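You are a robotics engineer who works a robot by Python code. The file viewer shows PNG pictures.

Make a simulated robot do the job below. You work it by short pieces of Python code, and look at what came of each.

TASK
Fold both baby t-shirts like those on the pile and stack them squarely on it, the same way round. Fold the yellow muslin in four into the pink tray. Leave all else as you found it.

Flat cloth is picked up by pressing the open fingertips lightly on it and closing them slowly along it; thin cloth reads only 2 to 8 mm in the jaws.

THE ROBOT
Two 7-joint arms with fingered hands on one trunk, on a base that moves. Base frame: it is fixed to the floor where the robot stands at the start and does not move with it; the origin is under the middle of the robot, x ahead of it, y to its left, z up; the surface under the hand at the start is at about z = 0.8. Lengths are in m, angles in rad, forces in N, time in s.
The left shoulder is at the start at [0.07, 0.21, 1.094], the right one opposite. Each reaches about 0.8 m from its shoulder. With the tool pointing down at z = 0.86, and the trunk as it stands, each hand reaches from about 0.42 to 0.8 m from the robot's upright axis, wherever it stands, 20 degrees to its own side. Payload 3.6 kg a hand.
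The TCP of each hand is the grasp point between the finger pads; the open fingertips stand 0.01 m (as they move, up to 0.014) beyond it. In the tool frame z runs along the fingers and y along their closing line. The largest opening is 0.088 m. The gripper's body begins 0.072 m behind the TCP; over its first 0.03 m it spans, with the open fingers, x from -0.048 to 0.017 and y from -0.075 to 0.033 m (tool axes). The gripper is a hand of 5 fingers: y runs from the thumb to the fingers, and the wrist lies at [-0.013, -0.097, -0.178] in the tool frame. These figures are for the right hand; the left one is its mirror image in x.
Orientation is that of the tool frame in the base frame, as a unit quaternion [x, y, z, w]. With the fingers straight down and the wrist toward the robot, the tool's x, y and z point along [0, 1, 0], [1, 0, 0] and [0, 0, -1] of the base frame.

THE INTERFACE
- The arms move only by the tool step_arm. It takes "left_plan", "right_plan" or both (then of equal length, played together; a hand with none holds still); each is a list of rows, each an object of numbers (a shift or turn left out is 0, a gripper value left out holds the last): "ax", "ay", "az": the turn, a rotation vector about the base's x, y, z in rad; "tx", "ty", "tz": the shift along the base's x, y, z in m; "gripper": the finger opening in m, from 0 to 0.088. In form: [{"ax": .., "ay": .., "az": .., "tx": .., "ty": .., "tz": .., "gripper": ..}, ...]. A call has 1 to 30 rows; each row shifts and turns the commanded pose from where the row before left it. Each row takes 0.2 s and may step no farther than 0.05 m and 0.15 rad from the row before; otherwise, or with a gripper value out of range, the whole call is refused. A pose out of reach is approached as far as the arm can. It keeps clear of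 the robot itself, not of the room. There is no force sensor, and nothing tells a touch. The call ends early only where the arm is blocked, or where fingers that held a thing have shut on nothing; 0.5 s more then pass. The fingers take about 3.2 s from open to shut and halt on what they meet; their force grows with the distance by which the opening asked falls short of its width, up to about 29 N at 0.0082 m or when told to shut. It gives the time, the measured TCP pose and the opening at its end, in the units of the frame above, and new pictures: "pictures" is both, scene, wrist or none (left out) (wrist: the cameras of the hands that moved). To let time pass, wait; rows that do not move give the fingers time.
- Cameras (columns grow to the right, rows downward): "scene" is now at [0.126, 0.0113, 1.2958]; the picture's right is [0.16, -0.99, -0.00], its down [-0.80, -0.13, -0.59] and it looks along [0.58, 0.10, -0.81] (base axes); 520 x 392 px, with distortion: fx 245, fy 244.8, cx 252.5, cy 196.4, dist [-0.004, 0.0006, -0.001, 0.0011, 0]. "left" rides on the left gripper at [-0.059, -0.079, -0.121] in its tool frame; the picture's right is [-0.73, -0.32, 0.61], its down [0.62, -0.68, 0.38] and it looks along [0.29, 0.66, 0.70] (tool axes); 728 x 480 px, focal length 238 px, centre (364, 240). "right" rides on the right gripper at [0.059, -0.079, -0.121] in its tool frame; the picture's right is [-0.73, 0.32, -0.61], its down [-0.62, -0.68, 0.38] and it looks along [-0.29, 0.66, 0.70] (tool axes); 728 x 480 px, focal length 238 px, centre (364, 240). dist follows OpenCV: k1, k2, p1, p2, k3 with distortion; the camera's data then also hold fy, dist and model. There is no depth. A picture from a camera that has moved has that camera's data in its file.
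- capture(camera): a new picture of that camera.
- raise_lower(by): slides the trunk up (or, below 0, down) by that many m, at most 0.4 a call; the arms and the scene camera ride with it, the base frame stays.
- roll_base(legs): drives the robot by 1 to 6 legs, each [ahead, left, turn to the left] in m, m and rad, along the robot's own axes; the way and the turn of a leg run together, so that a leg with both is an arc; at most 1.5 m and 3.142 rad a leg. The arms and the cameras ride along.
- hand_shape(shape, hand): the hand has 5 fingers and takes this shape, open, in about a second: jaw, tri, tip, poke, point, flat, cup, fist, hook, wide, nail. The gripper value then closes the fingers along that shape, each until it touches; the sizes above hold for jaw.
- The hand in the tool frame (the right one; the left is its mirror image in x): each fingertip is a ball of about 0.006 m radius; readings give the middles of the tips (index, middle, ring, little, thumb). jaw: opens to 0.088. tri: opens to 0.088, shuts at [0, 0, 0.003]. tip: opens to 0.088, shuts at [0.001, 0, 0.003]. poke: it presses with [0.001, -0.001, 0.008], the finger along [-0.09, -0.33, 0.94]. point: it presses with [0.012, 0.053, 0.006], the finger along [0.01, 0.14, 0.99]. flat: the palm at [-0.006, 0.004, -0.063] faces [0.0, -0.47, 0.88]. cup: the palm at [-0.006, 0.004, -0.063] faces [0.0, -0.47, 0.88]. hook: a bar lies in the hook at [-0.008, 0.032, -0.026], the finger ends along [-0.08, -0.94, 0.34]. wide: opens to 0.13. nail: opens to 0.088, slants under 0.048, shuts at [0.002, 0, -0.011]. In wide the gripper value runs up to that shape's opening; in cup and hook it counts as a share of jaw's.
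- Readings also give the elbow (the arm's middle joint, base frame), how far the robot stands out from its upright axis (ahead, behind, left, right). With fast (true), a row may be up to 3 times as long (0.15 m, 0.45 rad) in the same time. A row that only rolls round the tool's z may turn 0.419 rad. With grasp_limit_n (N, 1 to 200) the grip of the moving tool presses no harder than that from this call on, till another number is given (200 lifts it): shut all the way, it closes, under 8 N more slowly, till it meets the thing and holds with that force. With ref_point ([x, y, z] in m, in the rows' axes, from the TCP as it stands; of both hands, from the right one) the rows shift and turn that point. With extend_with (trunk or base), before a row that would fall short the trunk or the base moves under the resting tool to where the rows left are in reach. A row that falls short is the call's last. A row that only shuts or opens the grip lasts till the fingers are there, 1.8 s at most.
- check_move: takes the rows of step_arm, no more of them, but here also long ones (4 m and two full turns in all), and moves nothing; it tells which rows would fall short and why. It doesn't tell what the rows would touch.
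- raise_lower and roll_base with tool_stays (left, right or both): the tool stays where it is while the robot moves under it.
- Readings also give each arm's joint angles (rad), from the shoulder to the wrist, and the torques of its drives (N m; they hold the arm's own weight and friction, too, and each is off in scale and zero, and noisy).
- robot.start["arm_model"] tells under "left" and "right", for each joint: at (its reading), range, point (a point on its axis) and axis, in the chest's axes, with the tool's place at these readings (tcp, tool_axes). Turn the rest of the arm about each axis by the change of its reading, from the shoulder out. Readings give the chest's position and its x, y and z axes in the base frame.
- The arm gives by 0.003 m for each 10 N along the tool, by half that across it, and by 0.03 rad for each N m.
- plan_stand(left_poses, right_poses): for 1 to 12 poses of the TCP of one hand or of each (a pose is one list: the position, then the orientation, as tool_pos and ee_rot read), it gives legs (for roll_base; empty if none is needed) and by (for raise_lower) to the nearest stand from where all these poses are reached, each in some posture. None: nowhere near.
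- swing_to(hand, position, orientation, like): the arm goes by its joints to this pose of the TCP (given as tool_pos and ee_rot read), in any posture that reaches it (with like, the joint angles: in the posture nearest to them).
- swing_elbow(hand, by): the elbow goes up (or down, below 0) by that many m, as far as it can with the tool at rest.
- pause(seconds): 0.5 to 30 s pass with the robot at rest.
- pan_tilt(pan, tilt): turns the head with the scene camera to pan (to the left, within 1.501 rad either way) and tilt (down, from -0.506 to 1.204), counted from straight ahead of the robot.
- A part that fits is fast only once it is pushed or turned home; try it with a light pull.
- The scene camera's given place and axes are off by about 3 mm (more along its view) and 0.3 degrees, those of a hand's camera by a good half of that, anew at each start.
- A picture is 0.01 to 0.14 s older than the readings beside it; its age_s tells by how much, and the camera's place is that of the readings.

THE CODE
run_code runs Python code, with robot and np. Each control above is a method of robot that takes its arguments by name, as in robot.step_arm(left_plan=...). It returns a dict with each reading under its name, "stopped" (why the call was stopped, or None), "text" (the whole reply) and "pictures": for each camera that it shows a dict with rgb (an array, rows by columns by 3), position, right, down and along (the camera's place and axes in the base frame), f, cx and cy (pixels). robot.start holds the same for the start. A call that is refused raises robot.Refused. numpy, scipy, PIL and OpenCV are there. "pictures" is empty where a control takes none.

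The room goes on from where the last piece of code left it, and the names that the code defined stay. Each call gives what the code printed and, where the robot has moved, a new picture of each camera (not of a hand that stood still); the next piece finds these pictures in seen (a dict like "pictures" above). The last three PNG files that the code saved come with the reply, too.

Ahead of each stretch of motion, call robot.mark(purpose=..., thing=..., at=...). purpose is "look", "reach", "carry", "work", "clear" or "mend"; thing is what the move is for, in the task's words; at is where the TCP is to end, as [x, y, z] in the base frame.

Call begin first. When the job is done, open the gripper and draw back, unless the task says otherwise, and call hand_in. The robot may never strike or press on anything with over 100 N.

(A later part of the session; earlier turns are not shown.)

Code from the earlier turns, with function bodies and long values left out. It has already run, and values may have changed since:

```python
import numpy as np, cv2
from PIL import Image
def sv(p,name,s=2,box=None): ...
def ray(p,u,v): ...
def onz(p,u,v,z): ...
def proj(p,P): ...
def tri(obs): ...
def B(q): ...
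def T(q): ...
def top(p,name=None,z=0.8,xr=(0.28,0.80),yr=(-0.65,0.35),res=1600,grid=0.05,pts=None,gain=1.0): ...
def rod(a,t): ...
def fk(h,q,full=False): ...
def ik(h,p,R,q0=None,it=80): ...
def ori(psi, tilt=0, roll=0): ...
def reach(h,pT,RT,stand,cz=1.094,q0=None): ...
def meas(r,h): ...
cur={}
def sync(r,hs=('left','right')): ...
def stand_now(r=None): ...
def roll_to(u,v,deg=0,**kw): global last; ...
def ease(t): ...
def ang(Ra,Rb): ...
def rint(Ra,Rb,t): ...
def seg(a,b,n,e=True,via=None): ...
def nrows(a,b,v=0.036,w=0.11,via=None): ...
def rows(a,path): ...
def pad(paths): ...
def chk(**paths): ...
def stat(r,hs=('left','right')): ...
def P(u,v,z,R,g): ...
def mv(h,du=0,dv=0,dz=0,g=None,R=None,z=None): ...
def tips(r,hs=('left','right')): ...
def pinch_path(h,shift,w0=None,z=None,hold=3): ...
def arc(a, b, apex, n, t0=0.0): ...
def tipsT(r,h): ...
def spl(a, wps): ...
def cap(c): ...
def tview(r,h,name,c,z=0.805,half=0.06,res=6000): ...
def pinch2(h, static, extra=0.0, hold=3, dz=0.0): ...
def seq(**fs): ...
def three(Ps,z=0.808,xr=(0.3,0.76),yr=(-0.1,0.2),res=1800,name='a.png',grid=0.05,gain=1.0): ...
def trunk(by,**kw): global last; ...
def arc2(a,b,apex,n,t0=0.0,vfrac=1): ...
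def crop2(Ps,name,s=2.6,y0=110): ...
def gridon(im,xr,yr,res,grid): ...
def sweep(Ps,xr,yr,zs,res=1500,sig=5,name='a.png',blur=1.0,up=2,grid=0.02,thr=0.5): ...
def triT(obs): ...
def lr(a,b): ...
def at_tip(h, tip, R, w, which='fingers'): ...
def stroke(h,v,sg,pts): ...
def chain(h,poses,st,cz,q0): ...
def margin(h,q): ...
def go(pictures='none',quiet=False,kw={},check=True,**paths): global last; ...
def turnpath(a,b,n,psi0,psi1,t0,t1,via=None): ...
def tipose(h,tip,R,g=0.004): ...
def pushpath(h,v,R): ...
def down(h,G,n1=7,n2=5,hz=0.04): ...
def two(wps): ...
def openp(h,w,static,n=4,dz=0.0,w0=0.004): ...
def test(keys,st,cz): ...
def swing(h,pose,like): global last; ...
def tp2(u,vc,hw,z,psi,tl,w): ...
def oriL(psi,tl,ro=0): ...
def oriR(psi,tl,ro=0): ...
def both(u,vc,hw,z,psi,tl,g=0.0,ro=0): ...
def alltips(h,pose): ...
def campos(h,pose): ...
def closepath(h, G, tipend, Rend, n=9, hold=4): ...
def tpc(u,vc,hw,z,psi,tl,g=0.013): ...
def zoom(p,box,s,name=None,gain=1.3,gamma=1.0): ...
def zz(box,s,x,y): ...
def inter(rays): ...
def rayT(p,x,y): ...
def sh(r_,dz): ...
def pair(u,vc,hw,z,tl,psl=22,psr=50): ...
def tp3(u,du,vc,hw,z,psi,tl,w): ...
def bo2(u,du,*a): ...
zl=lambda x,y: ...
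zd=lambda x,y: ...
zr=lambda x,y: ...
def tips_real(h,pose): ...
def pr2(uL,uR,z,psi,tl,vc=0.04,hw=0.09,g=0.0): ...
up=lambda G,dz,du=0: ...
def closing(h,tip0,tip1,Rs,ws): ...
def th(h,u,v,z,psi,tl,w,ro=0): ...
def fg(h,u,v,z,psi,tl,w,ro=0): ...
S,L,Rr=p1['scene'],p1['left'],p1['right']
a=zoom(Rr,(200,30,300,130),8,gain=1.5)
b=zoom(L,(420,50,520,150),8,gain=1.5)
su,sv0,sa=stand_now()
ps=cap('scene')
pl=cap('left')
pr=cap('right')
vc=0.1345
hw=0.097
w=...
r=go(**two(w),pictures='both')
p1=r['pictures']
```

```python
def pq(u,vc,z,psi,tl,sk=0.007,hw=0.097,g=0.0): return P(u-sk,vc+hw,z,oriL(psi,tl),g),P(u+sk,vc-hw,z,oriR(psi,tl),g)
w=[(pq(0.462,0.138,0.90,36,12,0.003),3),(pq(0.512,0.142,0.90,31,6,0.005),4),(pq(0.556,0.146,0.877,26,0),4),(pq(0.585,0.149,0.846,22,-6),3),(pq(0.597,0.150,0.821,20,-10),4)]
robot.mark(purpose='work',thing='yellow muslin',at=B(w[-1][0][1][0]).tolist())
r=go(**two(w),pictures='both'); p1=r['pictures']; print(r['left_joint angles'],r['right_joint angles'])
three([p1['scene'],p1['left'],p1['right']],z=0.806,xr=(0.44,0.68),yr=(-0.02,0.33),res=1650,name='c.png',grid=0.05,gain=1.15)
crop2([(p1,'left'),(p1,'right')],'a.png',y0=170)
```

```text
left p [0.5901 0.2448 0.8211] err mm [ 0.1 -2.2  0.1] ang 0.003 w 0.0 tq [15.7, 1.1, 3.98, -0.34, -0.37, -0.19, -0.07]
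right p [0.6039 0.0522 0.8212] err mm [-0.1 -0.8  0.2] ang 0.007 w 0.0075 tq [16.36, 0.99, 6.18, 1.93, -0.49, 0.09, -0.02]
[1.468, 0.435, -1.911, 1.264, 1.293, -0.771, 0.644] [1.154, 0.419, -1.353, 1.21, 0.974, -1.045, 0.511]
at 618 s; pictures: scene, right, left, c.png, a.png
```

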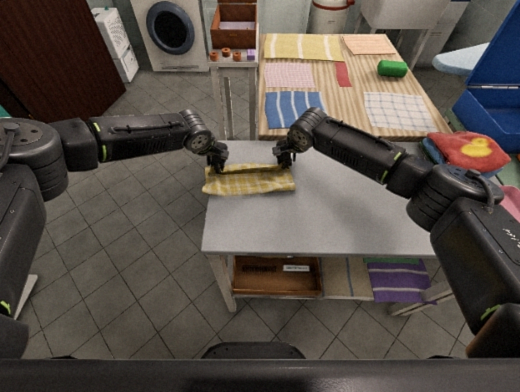

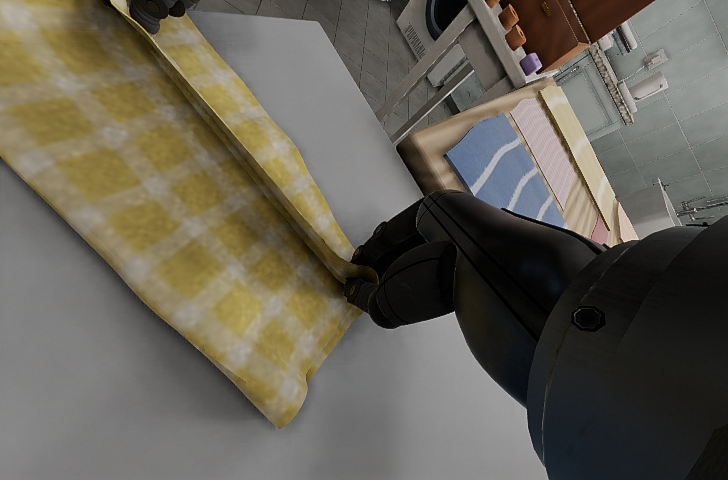

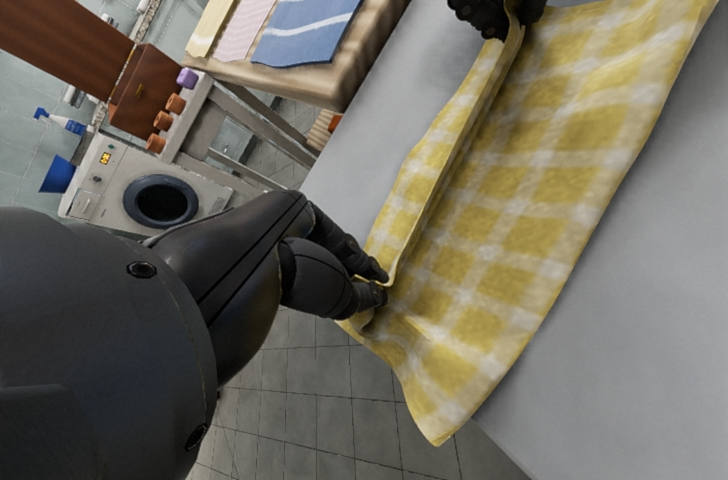

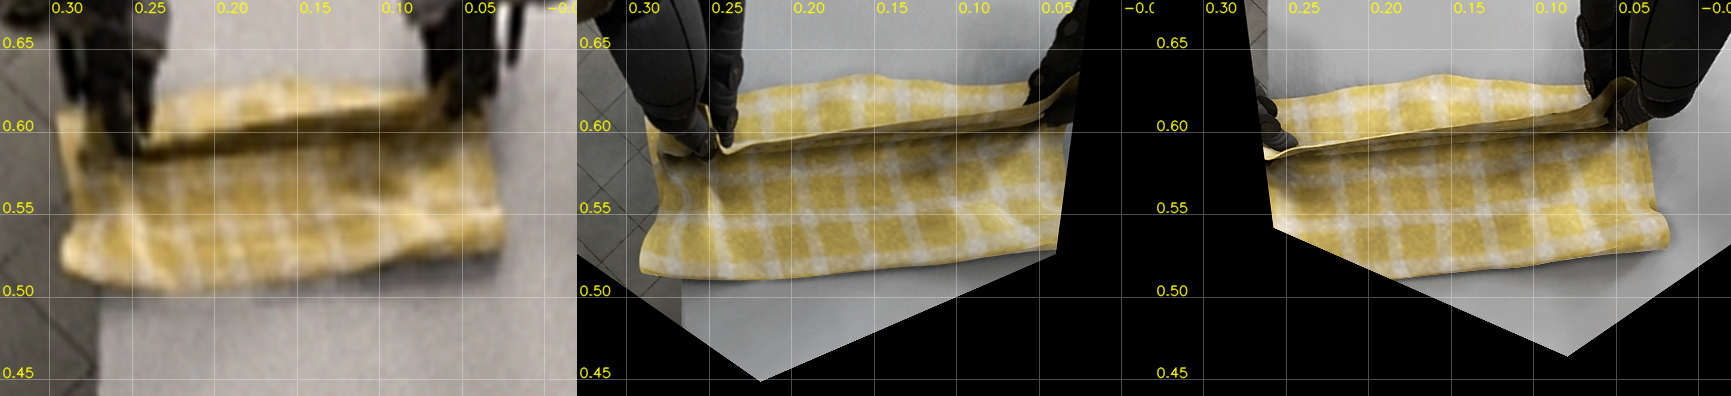

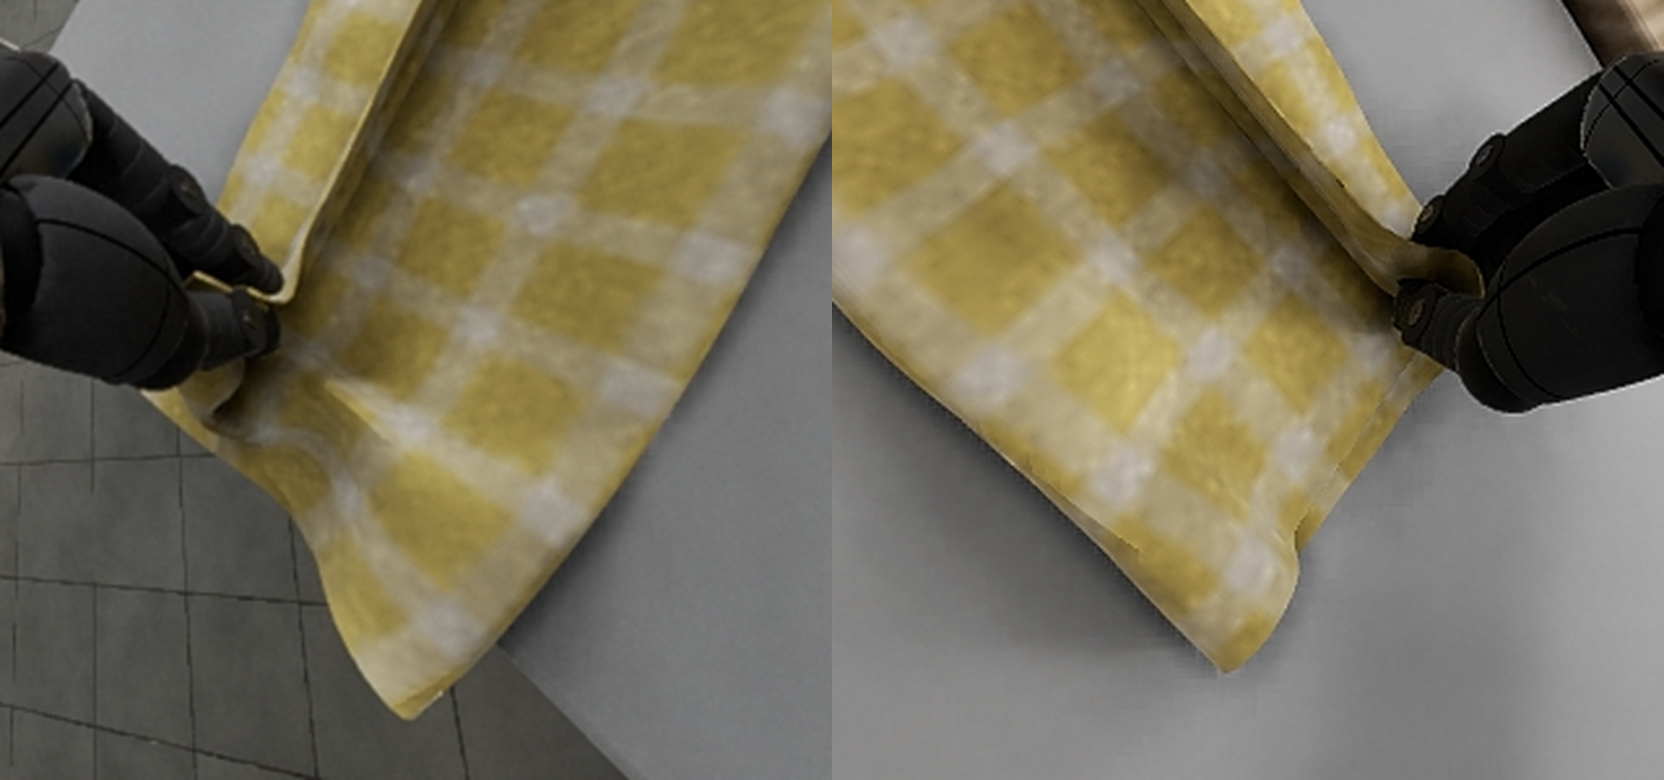

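```python
L,Rr=p1['left'],p1['right']
print(T(L['position']),T(Rr['position']))
X,Y,Z,C=sweep([Rr,L],xr=(0.49,0.65),yr=(0.03,0.22),zs=np.arange(0.798,0.845,0.001),res=2000,sig=7,grid=0.02,name='a.png')
zoom(L,(380,0,728,300),4,'b.png',gain=1.4)
```

```text
[0.51682845 0.2095135  0.9532    ] [0.53124688 0.08733593 0.9525    ]
at 618 s; pictures: a.png, b.png
```

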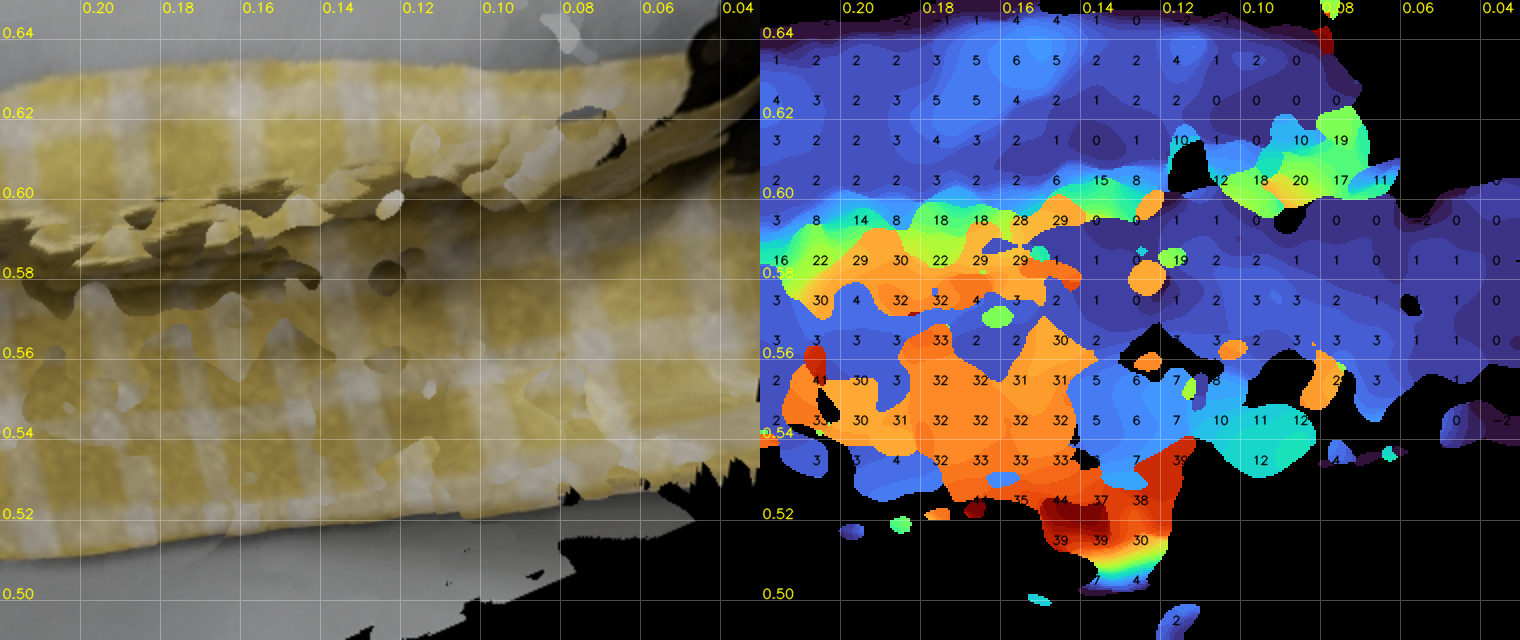

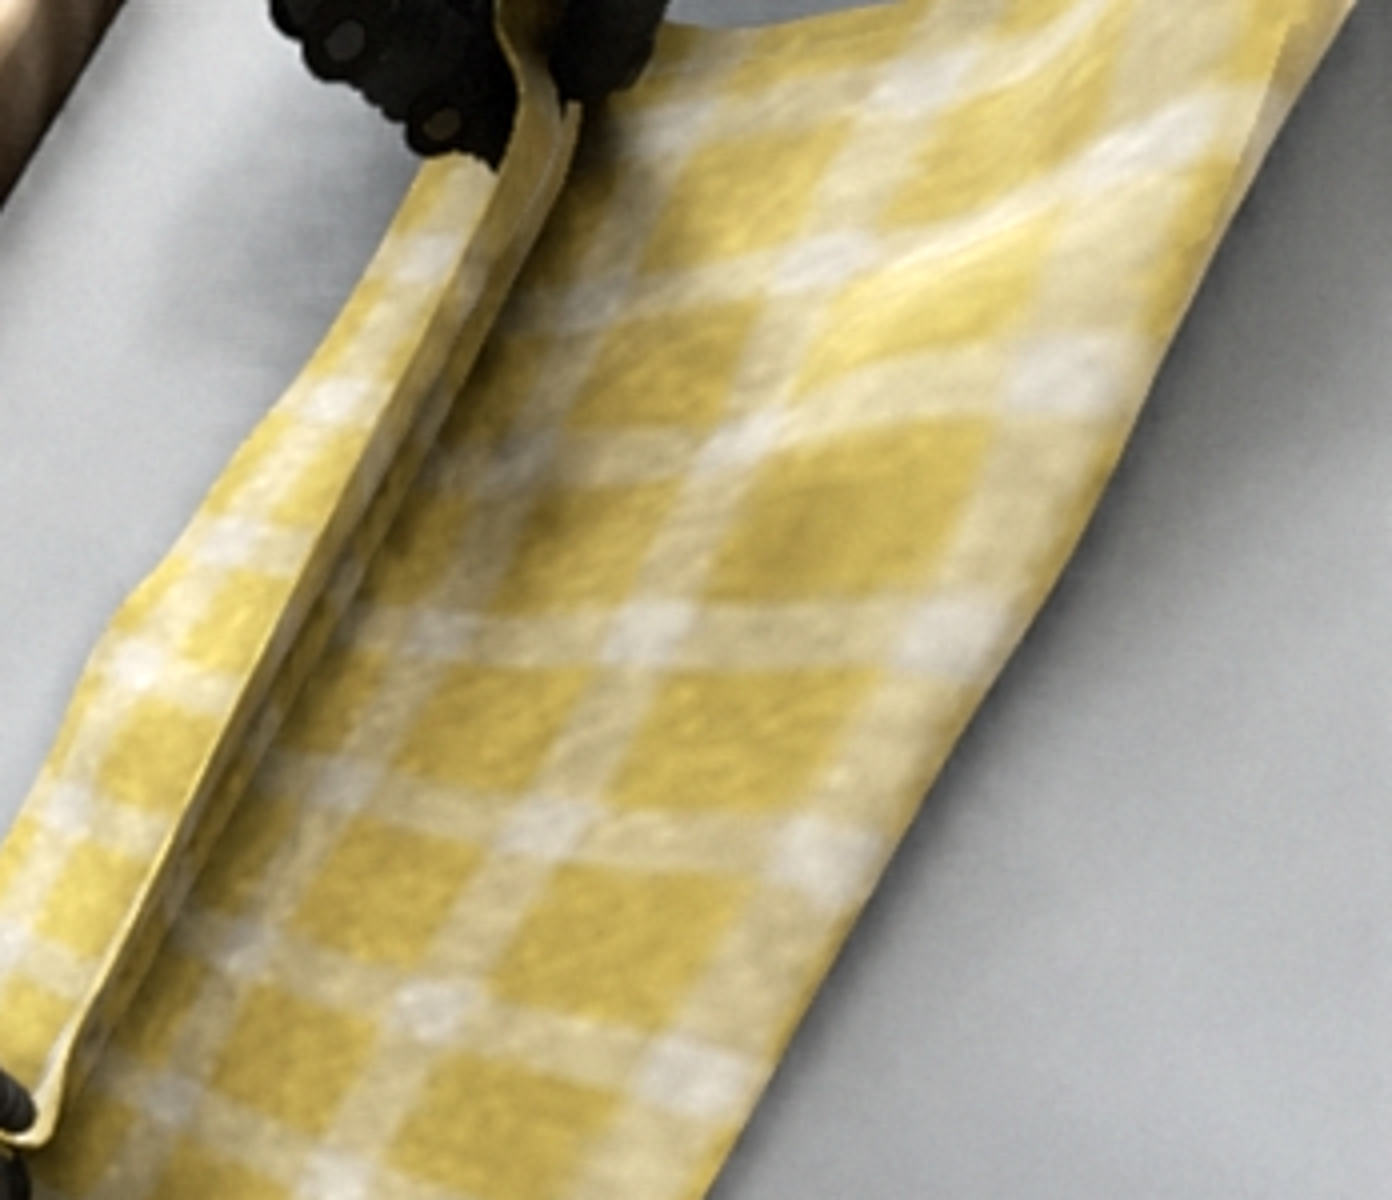

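```python
l=lambda x,y:(L,380+x/4-0.375,y/4-0.375); rr=lambda x,y:(Rr,128+(x-832)/2.6-0.3,170+y/2.6-0.3)
for nm,a,b in (('c2',(925,85),(1210,355)),('c3',(825,265),(1115,265)),('c4',(745,435),(1005,150)),('c5',(645,635),(895,45)),('d3',(1150,150),(990,370)),('d4',(1070,375),(860,245)),('b2',(675,135),(1290,260)),('b3',(595,305),(1205,165)),('b4',(510,465),(1120,75))):
    print(nm,triT([l(*a),rr(*b)]))
zoom(Rr,(100,0,400,320),4,'b.png',gain=1.5)
```

```text
c2 (array([0.5561, 0.0741, 0.8302]), np.float64(0.5))
c3 (array([0.5528, 0.0971, 0.8304]), np.float64(3.0))
c4 (array([0.5486, 0.1216, 0.8347]), np.float64(2.3))
c5 (array([0.5455, 0.1446, 0.8318]), np.float64(3.3))
d3 (array([0.5308, 0.0924, 0.8397]), np.float64(6.5))
d4 (array([0.5266, 0.1157, 0.84  ]), np.float64(1.8))
b2 (array([0.5786, 0.08  , 0.8307]), np.float64(0.7))
b3 (array([0.5747, 0.1048, 0.8316]), np.float64(0.2))
b4 (array([0.5718, 0.1272, 0.8312]), np.float64(1.3))
at 618 s; pictures: b.png
```

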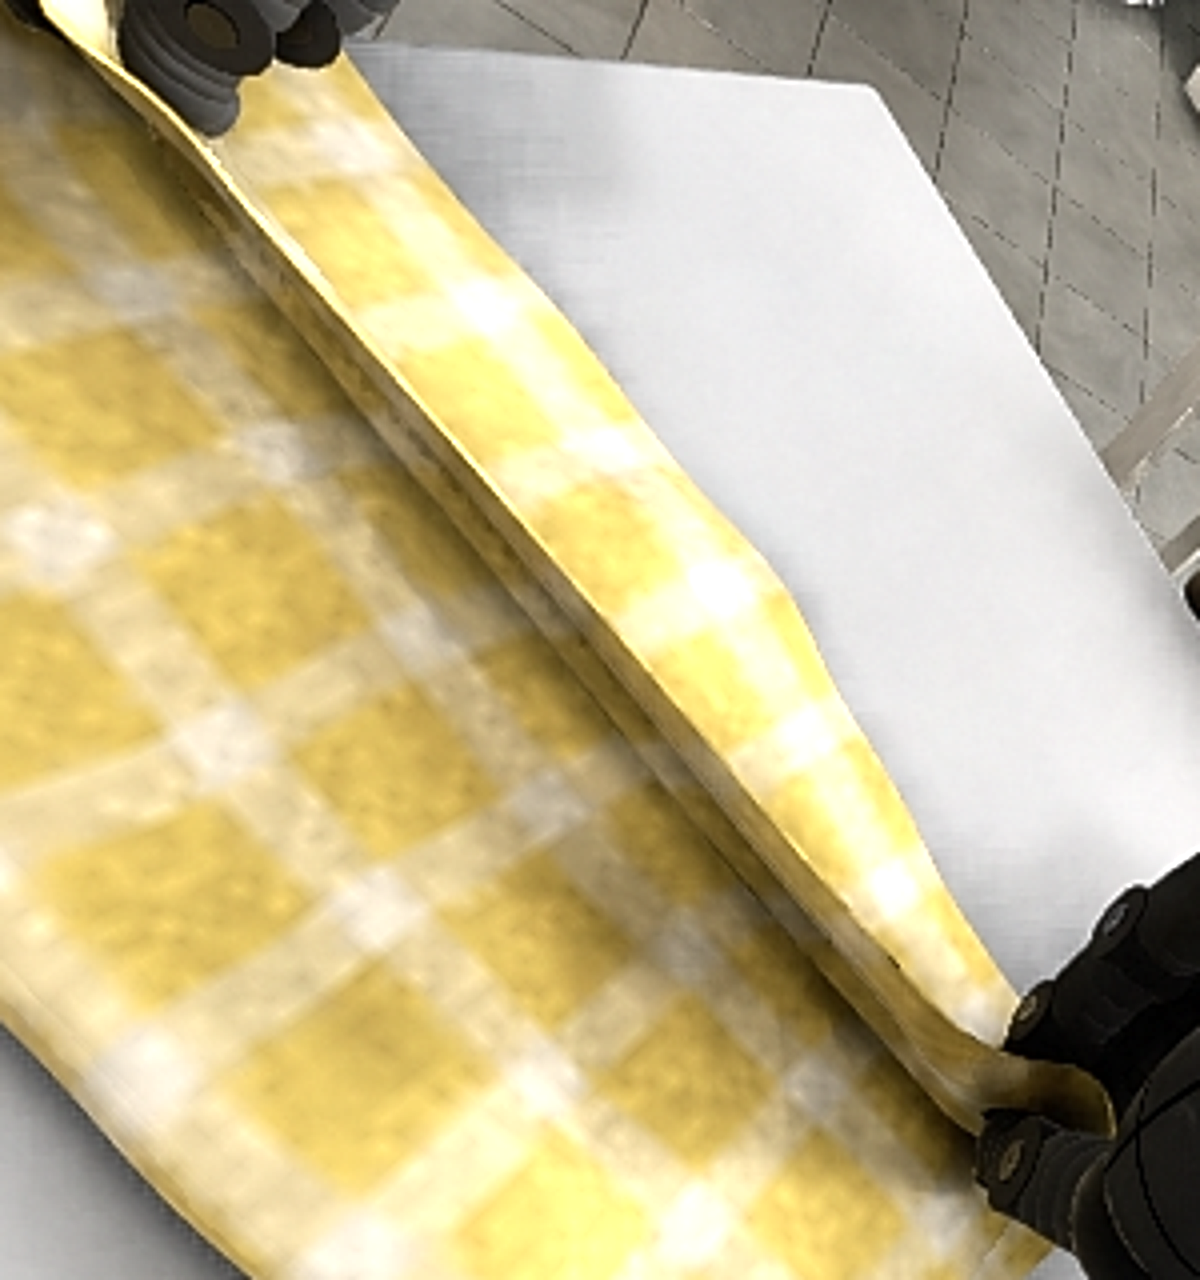

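```python
for nm,a,b in (('c1',(925,85),(1300,450)),('c2',(825,265),(1210,355)),('c3',(745,435),(1115,265)),('c4',(645,635),(1005,150)),('c5',(545,825),(895,45)),('d2',(1150,150),(1125,480)),('d3',(1070,375),(990,370)),('d4',(950,635),(860,245)),('b1',(675,135),(1385,350)),('b2',(595,305),(1290,260)),('b3',(510,465),(1205,165)),('b4',(440,640),(1120,75))):
    print(nm,triT([l(*a),rr(*b)]))
zoom(p1['scene'],(190,140,310,210),10,'a.png',gain=1.3)
a=zoom(L,(320,260,500,460),4.5,gain=1.4); b=zoom(Rr,(220,240,400,440),4.5,gain=1.4)
Image.fromarray(np.hstack([a,b])).save('b.png')
```

```text
c1 (array([0.5662, 0.0395, 0.7988]), np.float64(0.1))
c2 (array([0.562 , 0.0711, 0.8021]), np.float64(1.2))
c3 (array([0.557 , 0.0991, 0.8042]), np.float64(1.8))
c4 (array([0.5527, 0.1303, 0.8049]), np.float64(1.7))
c5 (array([0.5491, 0.1587, 0.802 ]), np.float64(3.3))
d2 (array([0.5357, 0.0626, 0.8105]), np.float64(2.3))
d3 (array([0.5291, 0.0934, 0.8129]), np.float64(1.3))
d4 (array([0.5246, 0.1236, 0.8088]), np.float64(0.4))
b1 (array([0.5981, 0.0427, 0.796 ]), np.float64(2.0))
b2 (array([0.5897, 0.0781, 0.8008]), np.float64(0.3))
b3 (array([0.5848, 0.1087, 0.8039]), np.float64(0.3))
b4 (array([0.5805, 0.1368, 0.8007]), np.float64(1.0))
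at 618 s; pictures: a.png, b.png
```

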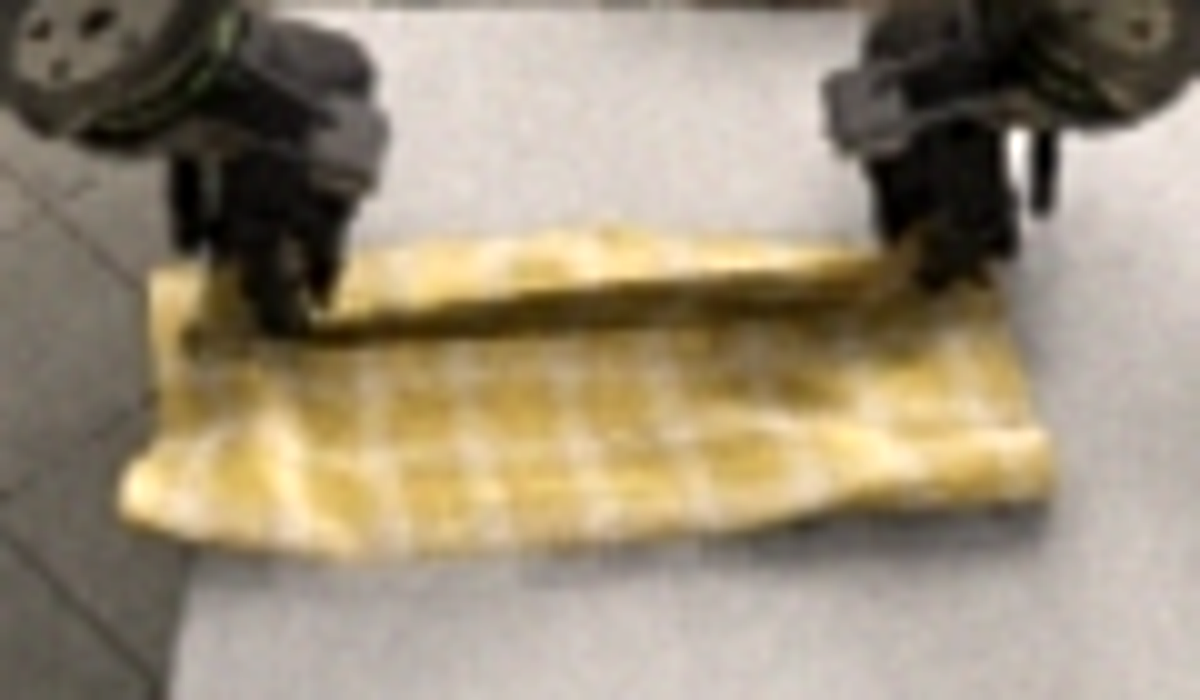

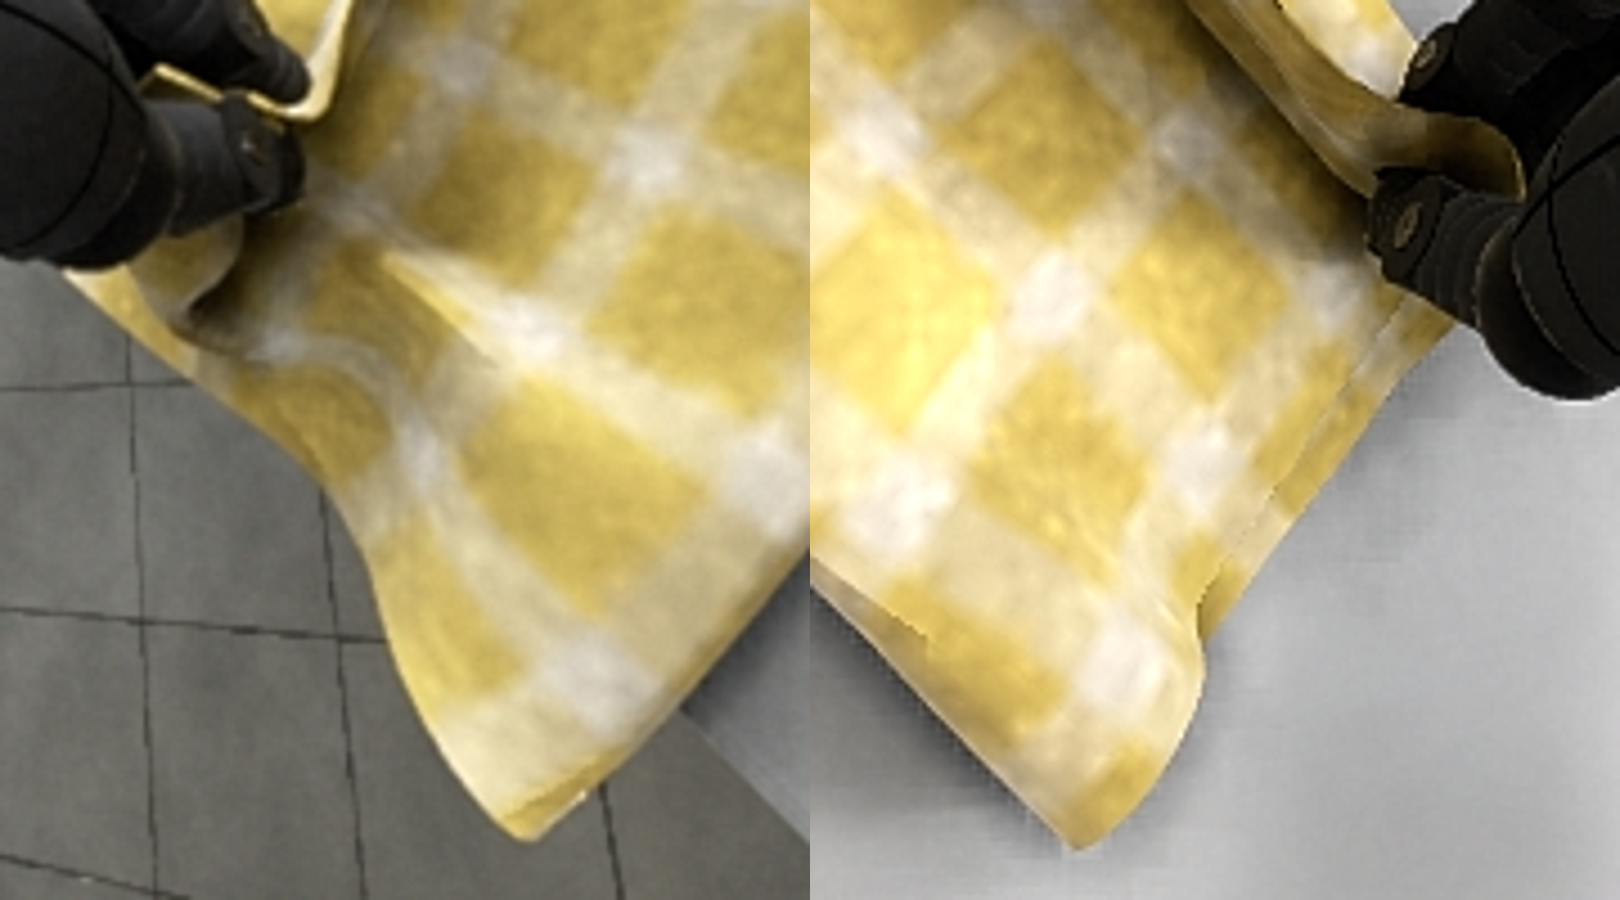

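```python
print('A tip',triT([(pl,358.8,275),(pr,247.8,55.6)]), 'left TCP 0.630,0.2306,1.0865')
print('edge at left index',triT([(pl,390,277),(pr,247.5,96)]))
print('D',triT([(pl,487,437),(pr,171,213)]),'C',triT([(pl,537,235),(pr,232,389)]))
print('C scene',triT([(ps,130+488/3,20+385/3),(pr,232,389)]),'D scene',triT([(ps,130+232/3,20+385/3),(pl,487,437)]))
# hanging sheet, drawn on the plane u=0.635
def front(p,u,vr,zr,res=2400):
    H=int((zr[1]-zr[0])*res);W=int((vr[1]-vr[0])*res)
    Zz,V=np.meshgrid(zr[1]-(np.arange(H)+.5)/res,vr[1]-(np.arange(W)+.5)/res,indexing='ij')
    uv=proj(p,B(np.stack([np.full_like(V,u),V,Zz],-1))).astype(np.float32)
    im=np.clip(cv2.remap(p['rgb'],uv[...,0],uv[...,1],cv2.INTER_CUBIC)*1.7,0,255).astype(np.uint8)
    for z in np.arange(0.82,1.12,0.02):
        y=int((zr[1]-z)*res); cv2.line(im,(0,y),(20,y),(255,0,0),1); cv2.putText(im,'%.2f'%z,(22,y+4),0,0.45,(255,0,0),1)
    return im
Image.fromarray(np.hstack([front(p,0.64,(0.0,0.31),(0.80,1.13)) for p in (pl,pr)])).save('a.png')
```

```text
A tip (array([0.6146, 0.233 , 1.1094]), np.float64(0.7)) left TCP 0.630,0.2306,1.0865
edge at left index (array([0.6216, 0.2206, 1.0845]), np.float64(0.1))
D (array([0.6413, 0.2836, 0.8493]), np.float64(2.8)) C (array([0.6466, 0.0261, 0.8626]), np.float64(1.8))
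C scene (array([0.6507, 0.0272, 0.8491]), np.float64(0.5)) D scene (array([0.643 , 0.2838, 0.852 ]), np.float64(0.3))
at 618 s; pictures: a.png
```

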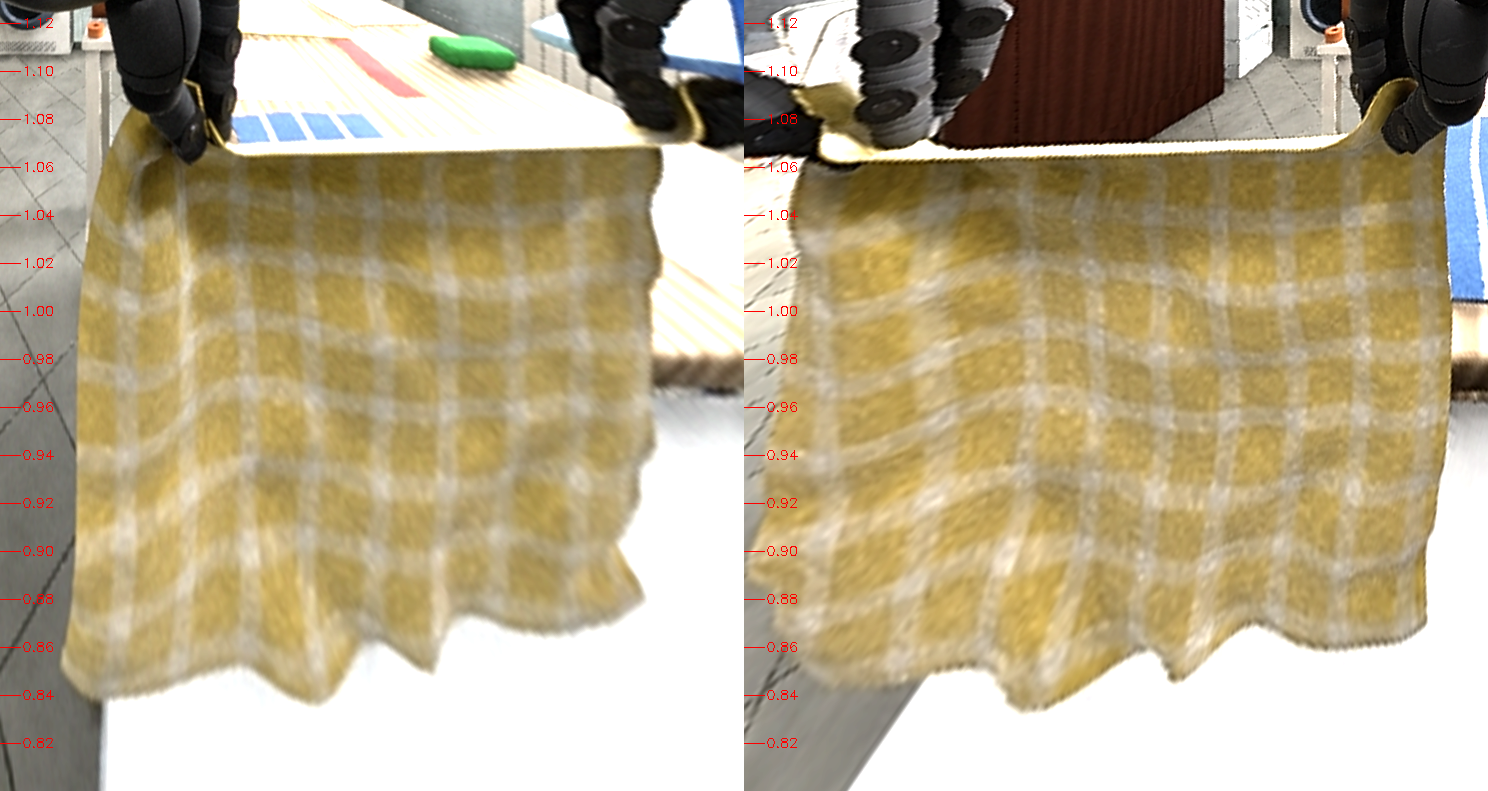

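```python
robot.mark(purpose='work',thing='yellow muslin',at=B([0.597,0.053,0.85]).tolist())
r=go(**two([(pq(0.590,0.150,0.85,20,-10),5)]),pictures='both'); p2=r['pictures']
three([p2['scene'],p2['left'],p2['right']],z=0.806,xr=(0.44,0.68),yr=(-0.02,0.33),res=1650,name='c.png',grid=0.05,gain=1.15)
a=zoom(p2['left'],(330,30,728,450),2.1,gain=1.4); b=zoom(p2['right'],(0,30,398,450),2.1,gain=1.4)
Image.fromarray(np.hstack([a,b])).save('b.png')
zoom(p2['scene'],(190,130,310,210),10,'a.png',gain=1.3)
```

```text
left p [0.5828 0.2456 0.8501] err mm [-0.2 -1.4  0.1] ang 0.003 w 0.0 tq [15.82, 1.8, 4.88, -0.63, -0.33, -0.41, -0.15]
right p [0.5965 0.0526 0.8493] err mm [-0.5 -0.4 -0.7] ang 0.007 w 0.0075 tq [16.63, 1.75, 6.62, 1.74, -0.41, -0.09, -0.09]
at 619 s; pictures: scene, right, left, c.png, b.png, a.png
```

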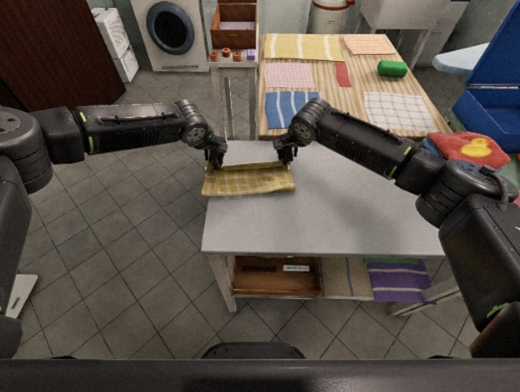

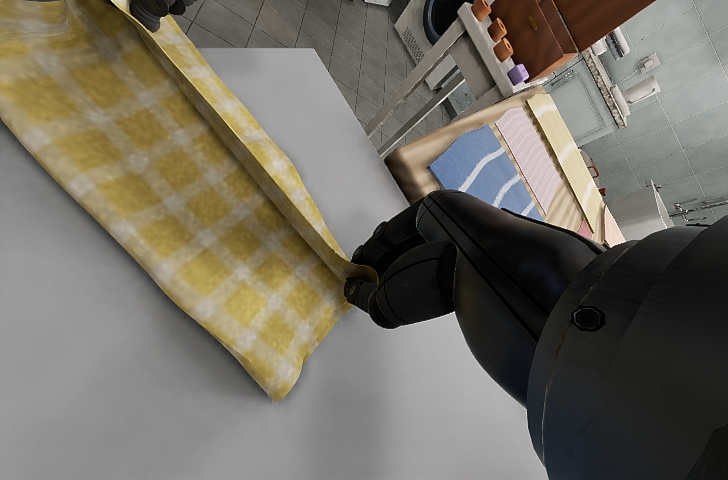

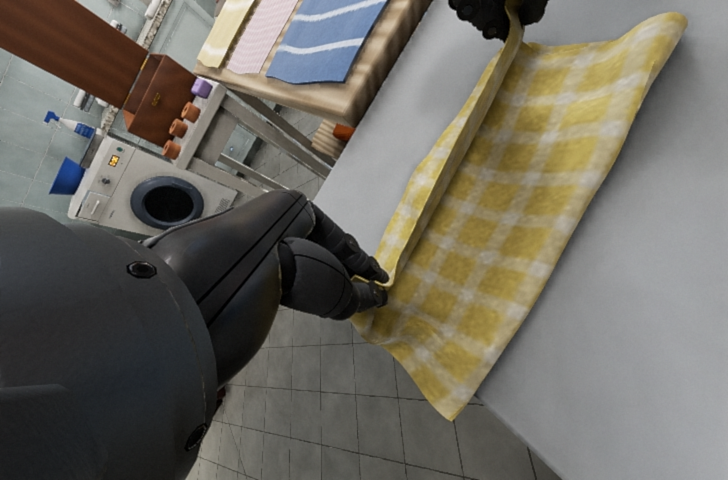

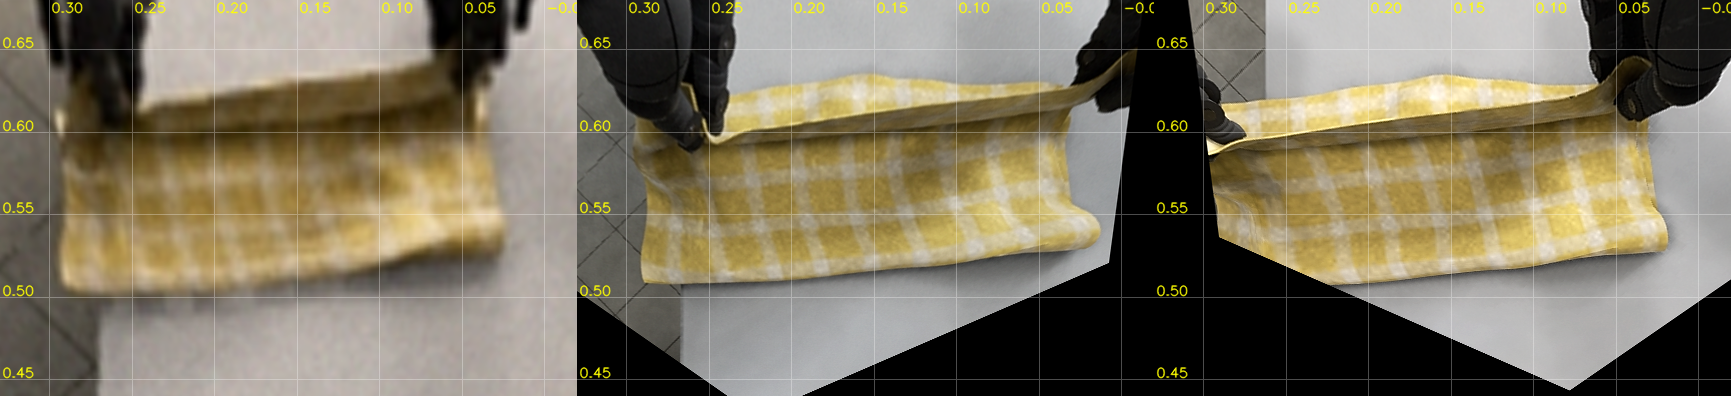

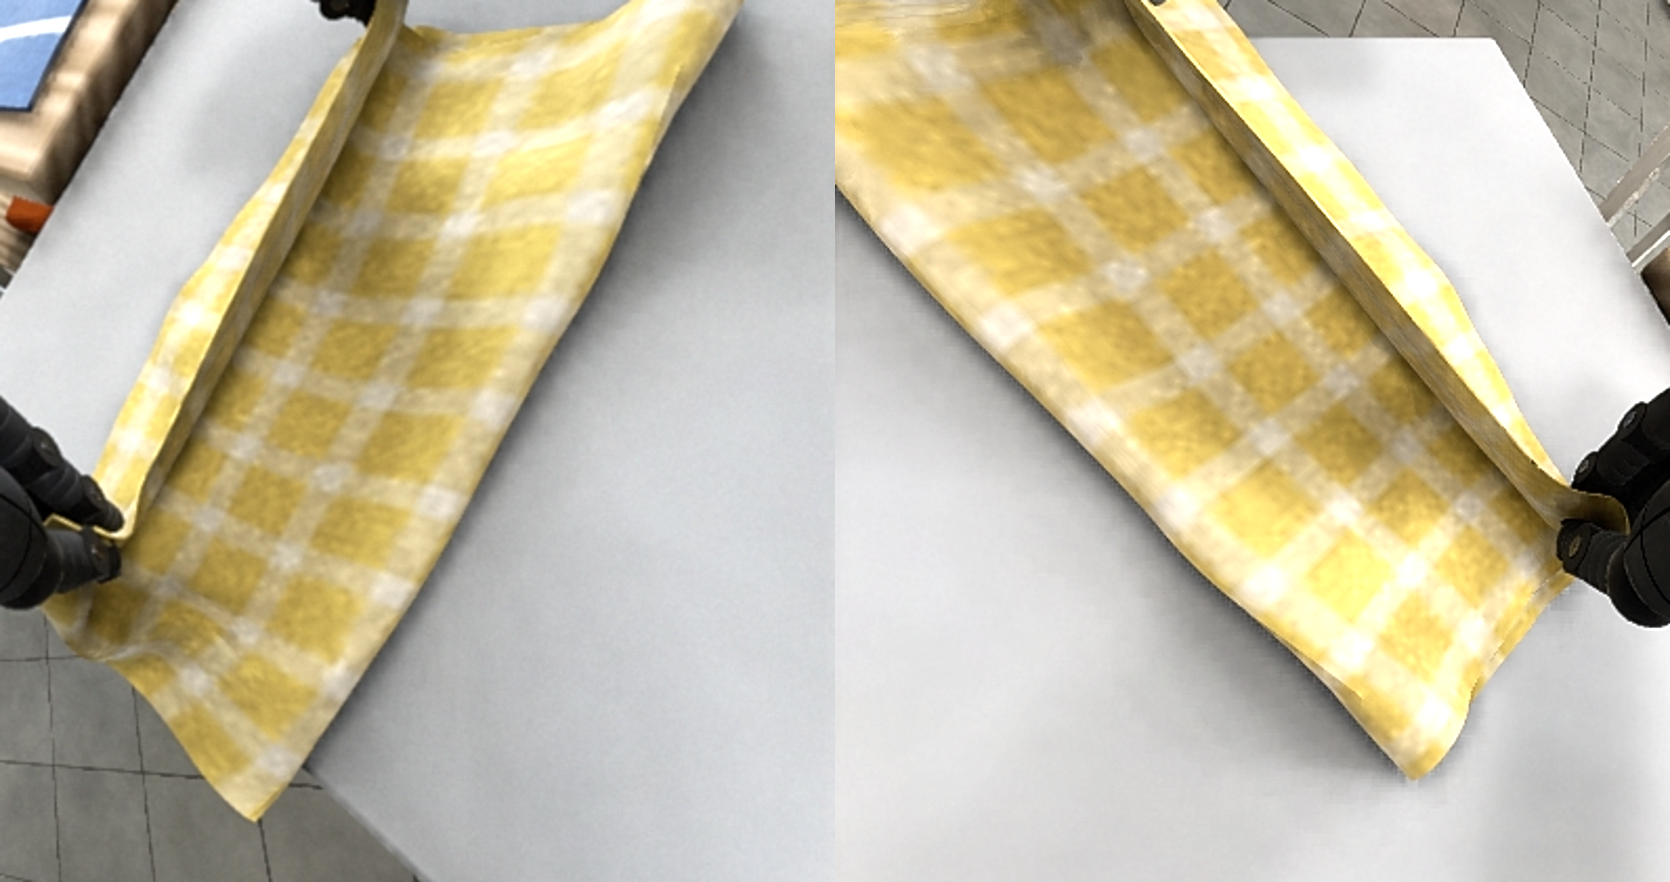

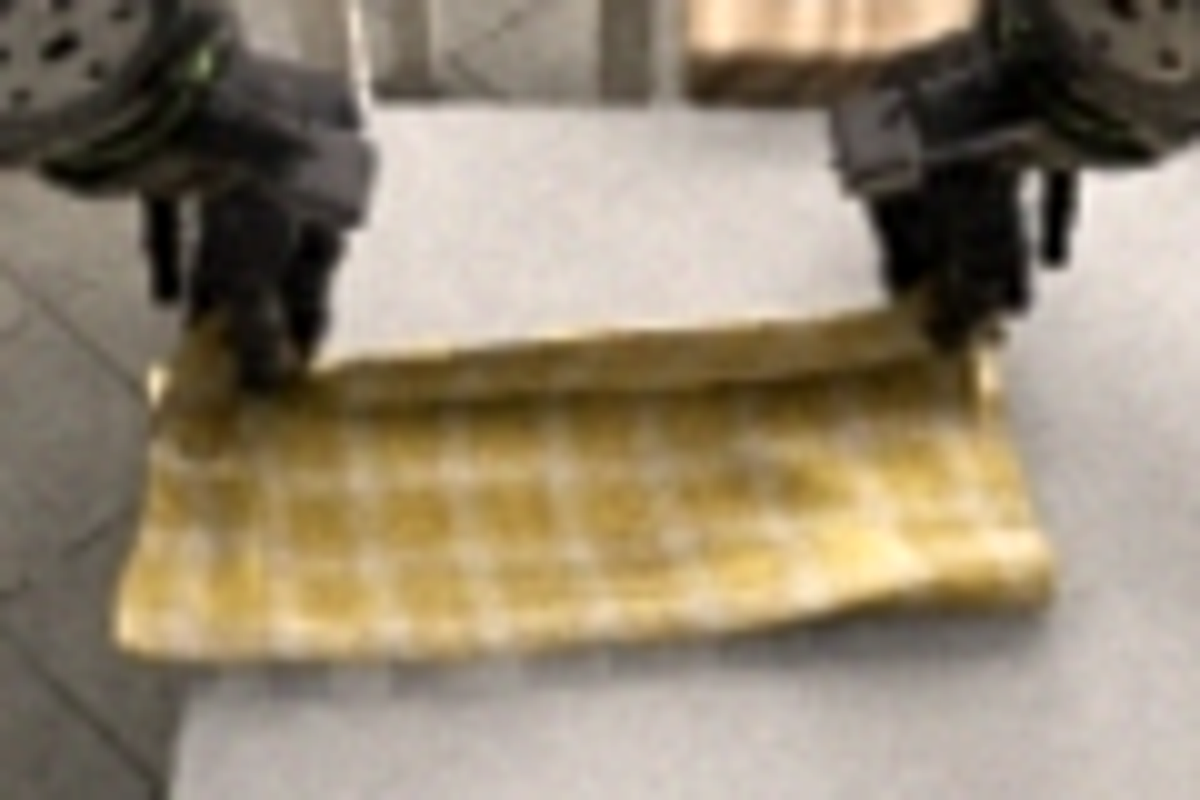

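```python
w=[(pq(0.545,0.147,0.882,22,-8),3),(pq(0.485,0.142,0.892,24,-8,0.006),4),(pq(0.455,0.139,0.868,24,-10,0.005),3),(pq(0.485,0.141,0.853,23,-16,0.006),3),(pq(0.53,0.145,0.838,21,-22),4),(pq(0.572,0.149,0.822,20,-26),5)]
robot.mark(purpose='mend',thing='yellow muslin',at=B(w[-1][0][1][0]).tolist())
r=go(**two(w),pictures='both'); p2=r['pictures']; print(r['left_joint angles'],r['right_joint angles'])
three([p2['scene'],p2['left'],p2['right']],z=0.806,xr=(0.44,0.68),yr=(-0.02,0.33),res=1650,name='c.png',grid=0.05,gain=1.15)
a=zoom(p2['left'],(330,30,728,480),2.1,gain=1.4); b=zoom(p2['right'],(0,30,398,480),2.1,gain=1.4)
Image.fromarray(np.hstack([a,b])).save('b.png')
```

```text
left p [0.5646 0.2437 0.822 ] err mm [-0.4 -2.3  0. ] ang 0.007 w 0.0 tq [16.02, 1.49, 3.91, -0.97, -0.5, -0.39, -0.1]
right p [0.5786 0.0512 0.8219] err mm [-0.4 -0.8 -0.1] ang 0.003 w 0.0075 tq [16.55, 0.6, 5.37, 0.85, -0.49, -0.08, -0.11]
[1.461, 0.325, -1.874, 1.082, 1.557, -1.044, 0.424] [1.271, 0.307, -1.489, 1.009, 1.257, -1.232, 0.394]
at 625 s; pictures: scene, right, left, c.png, b.png
```

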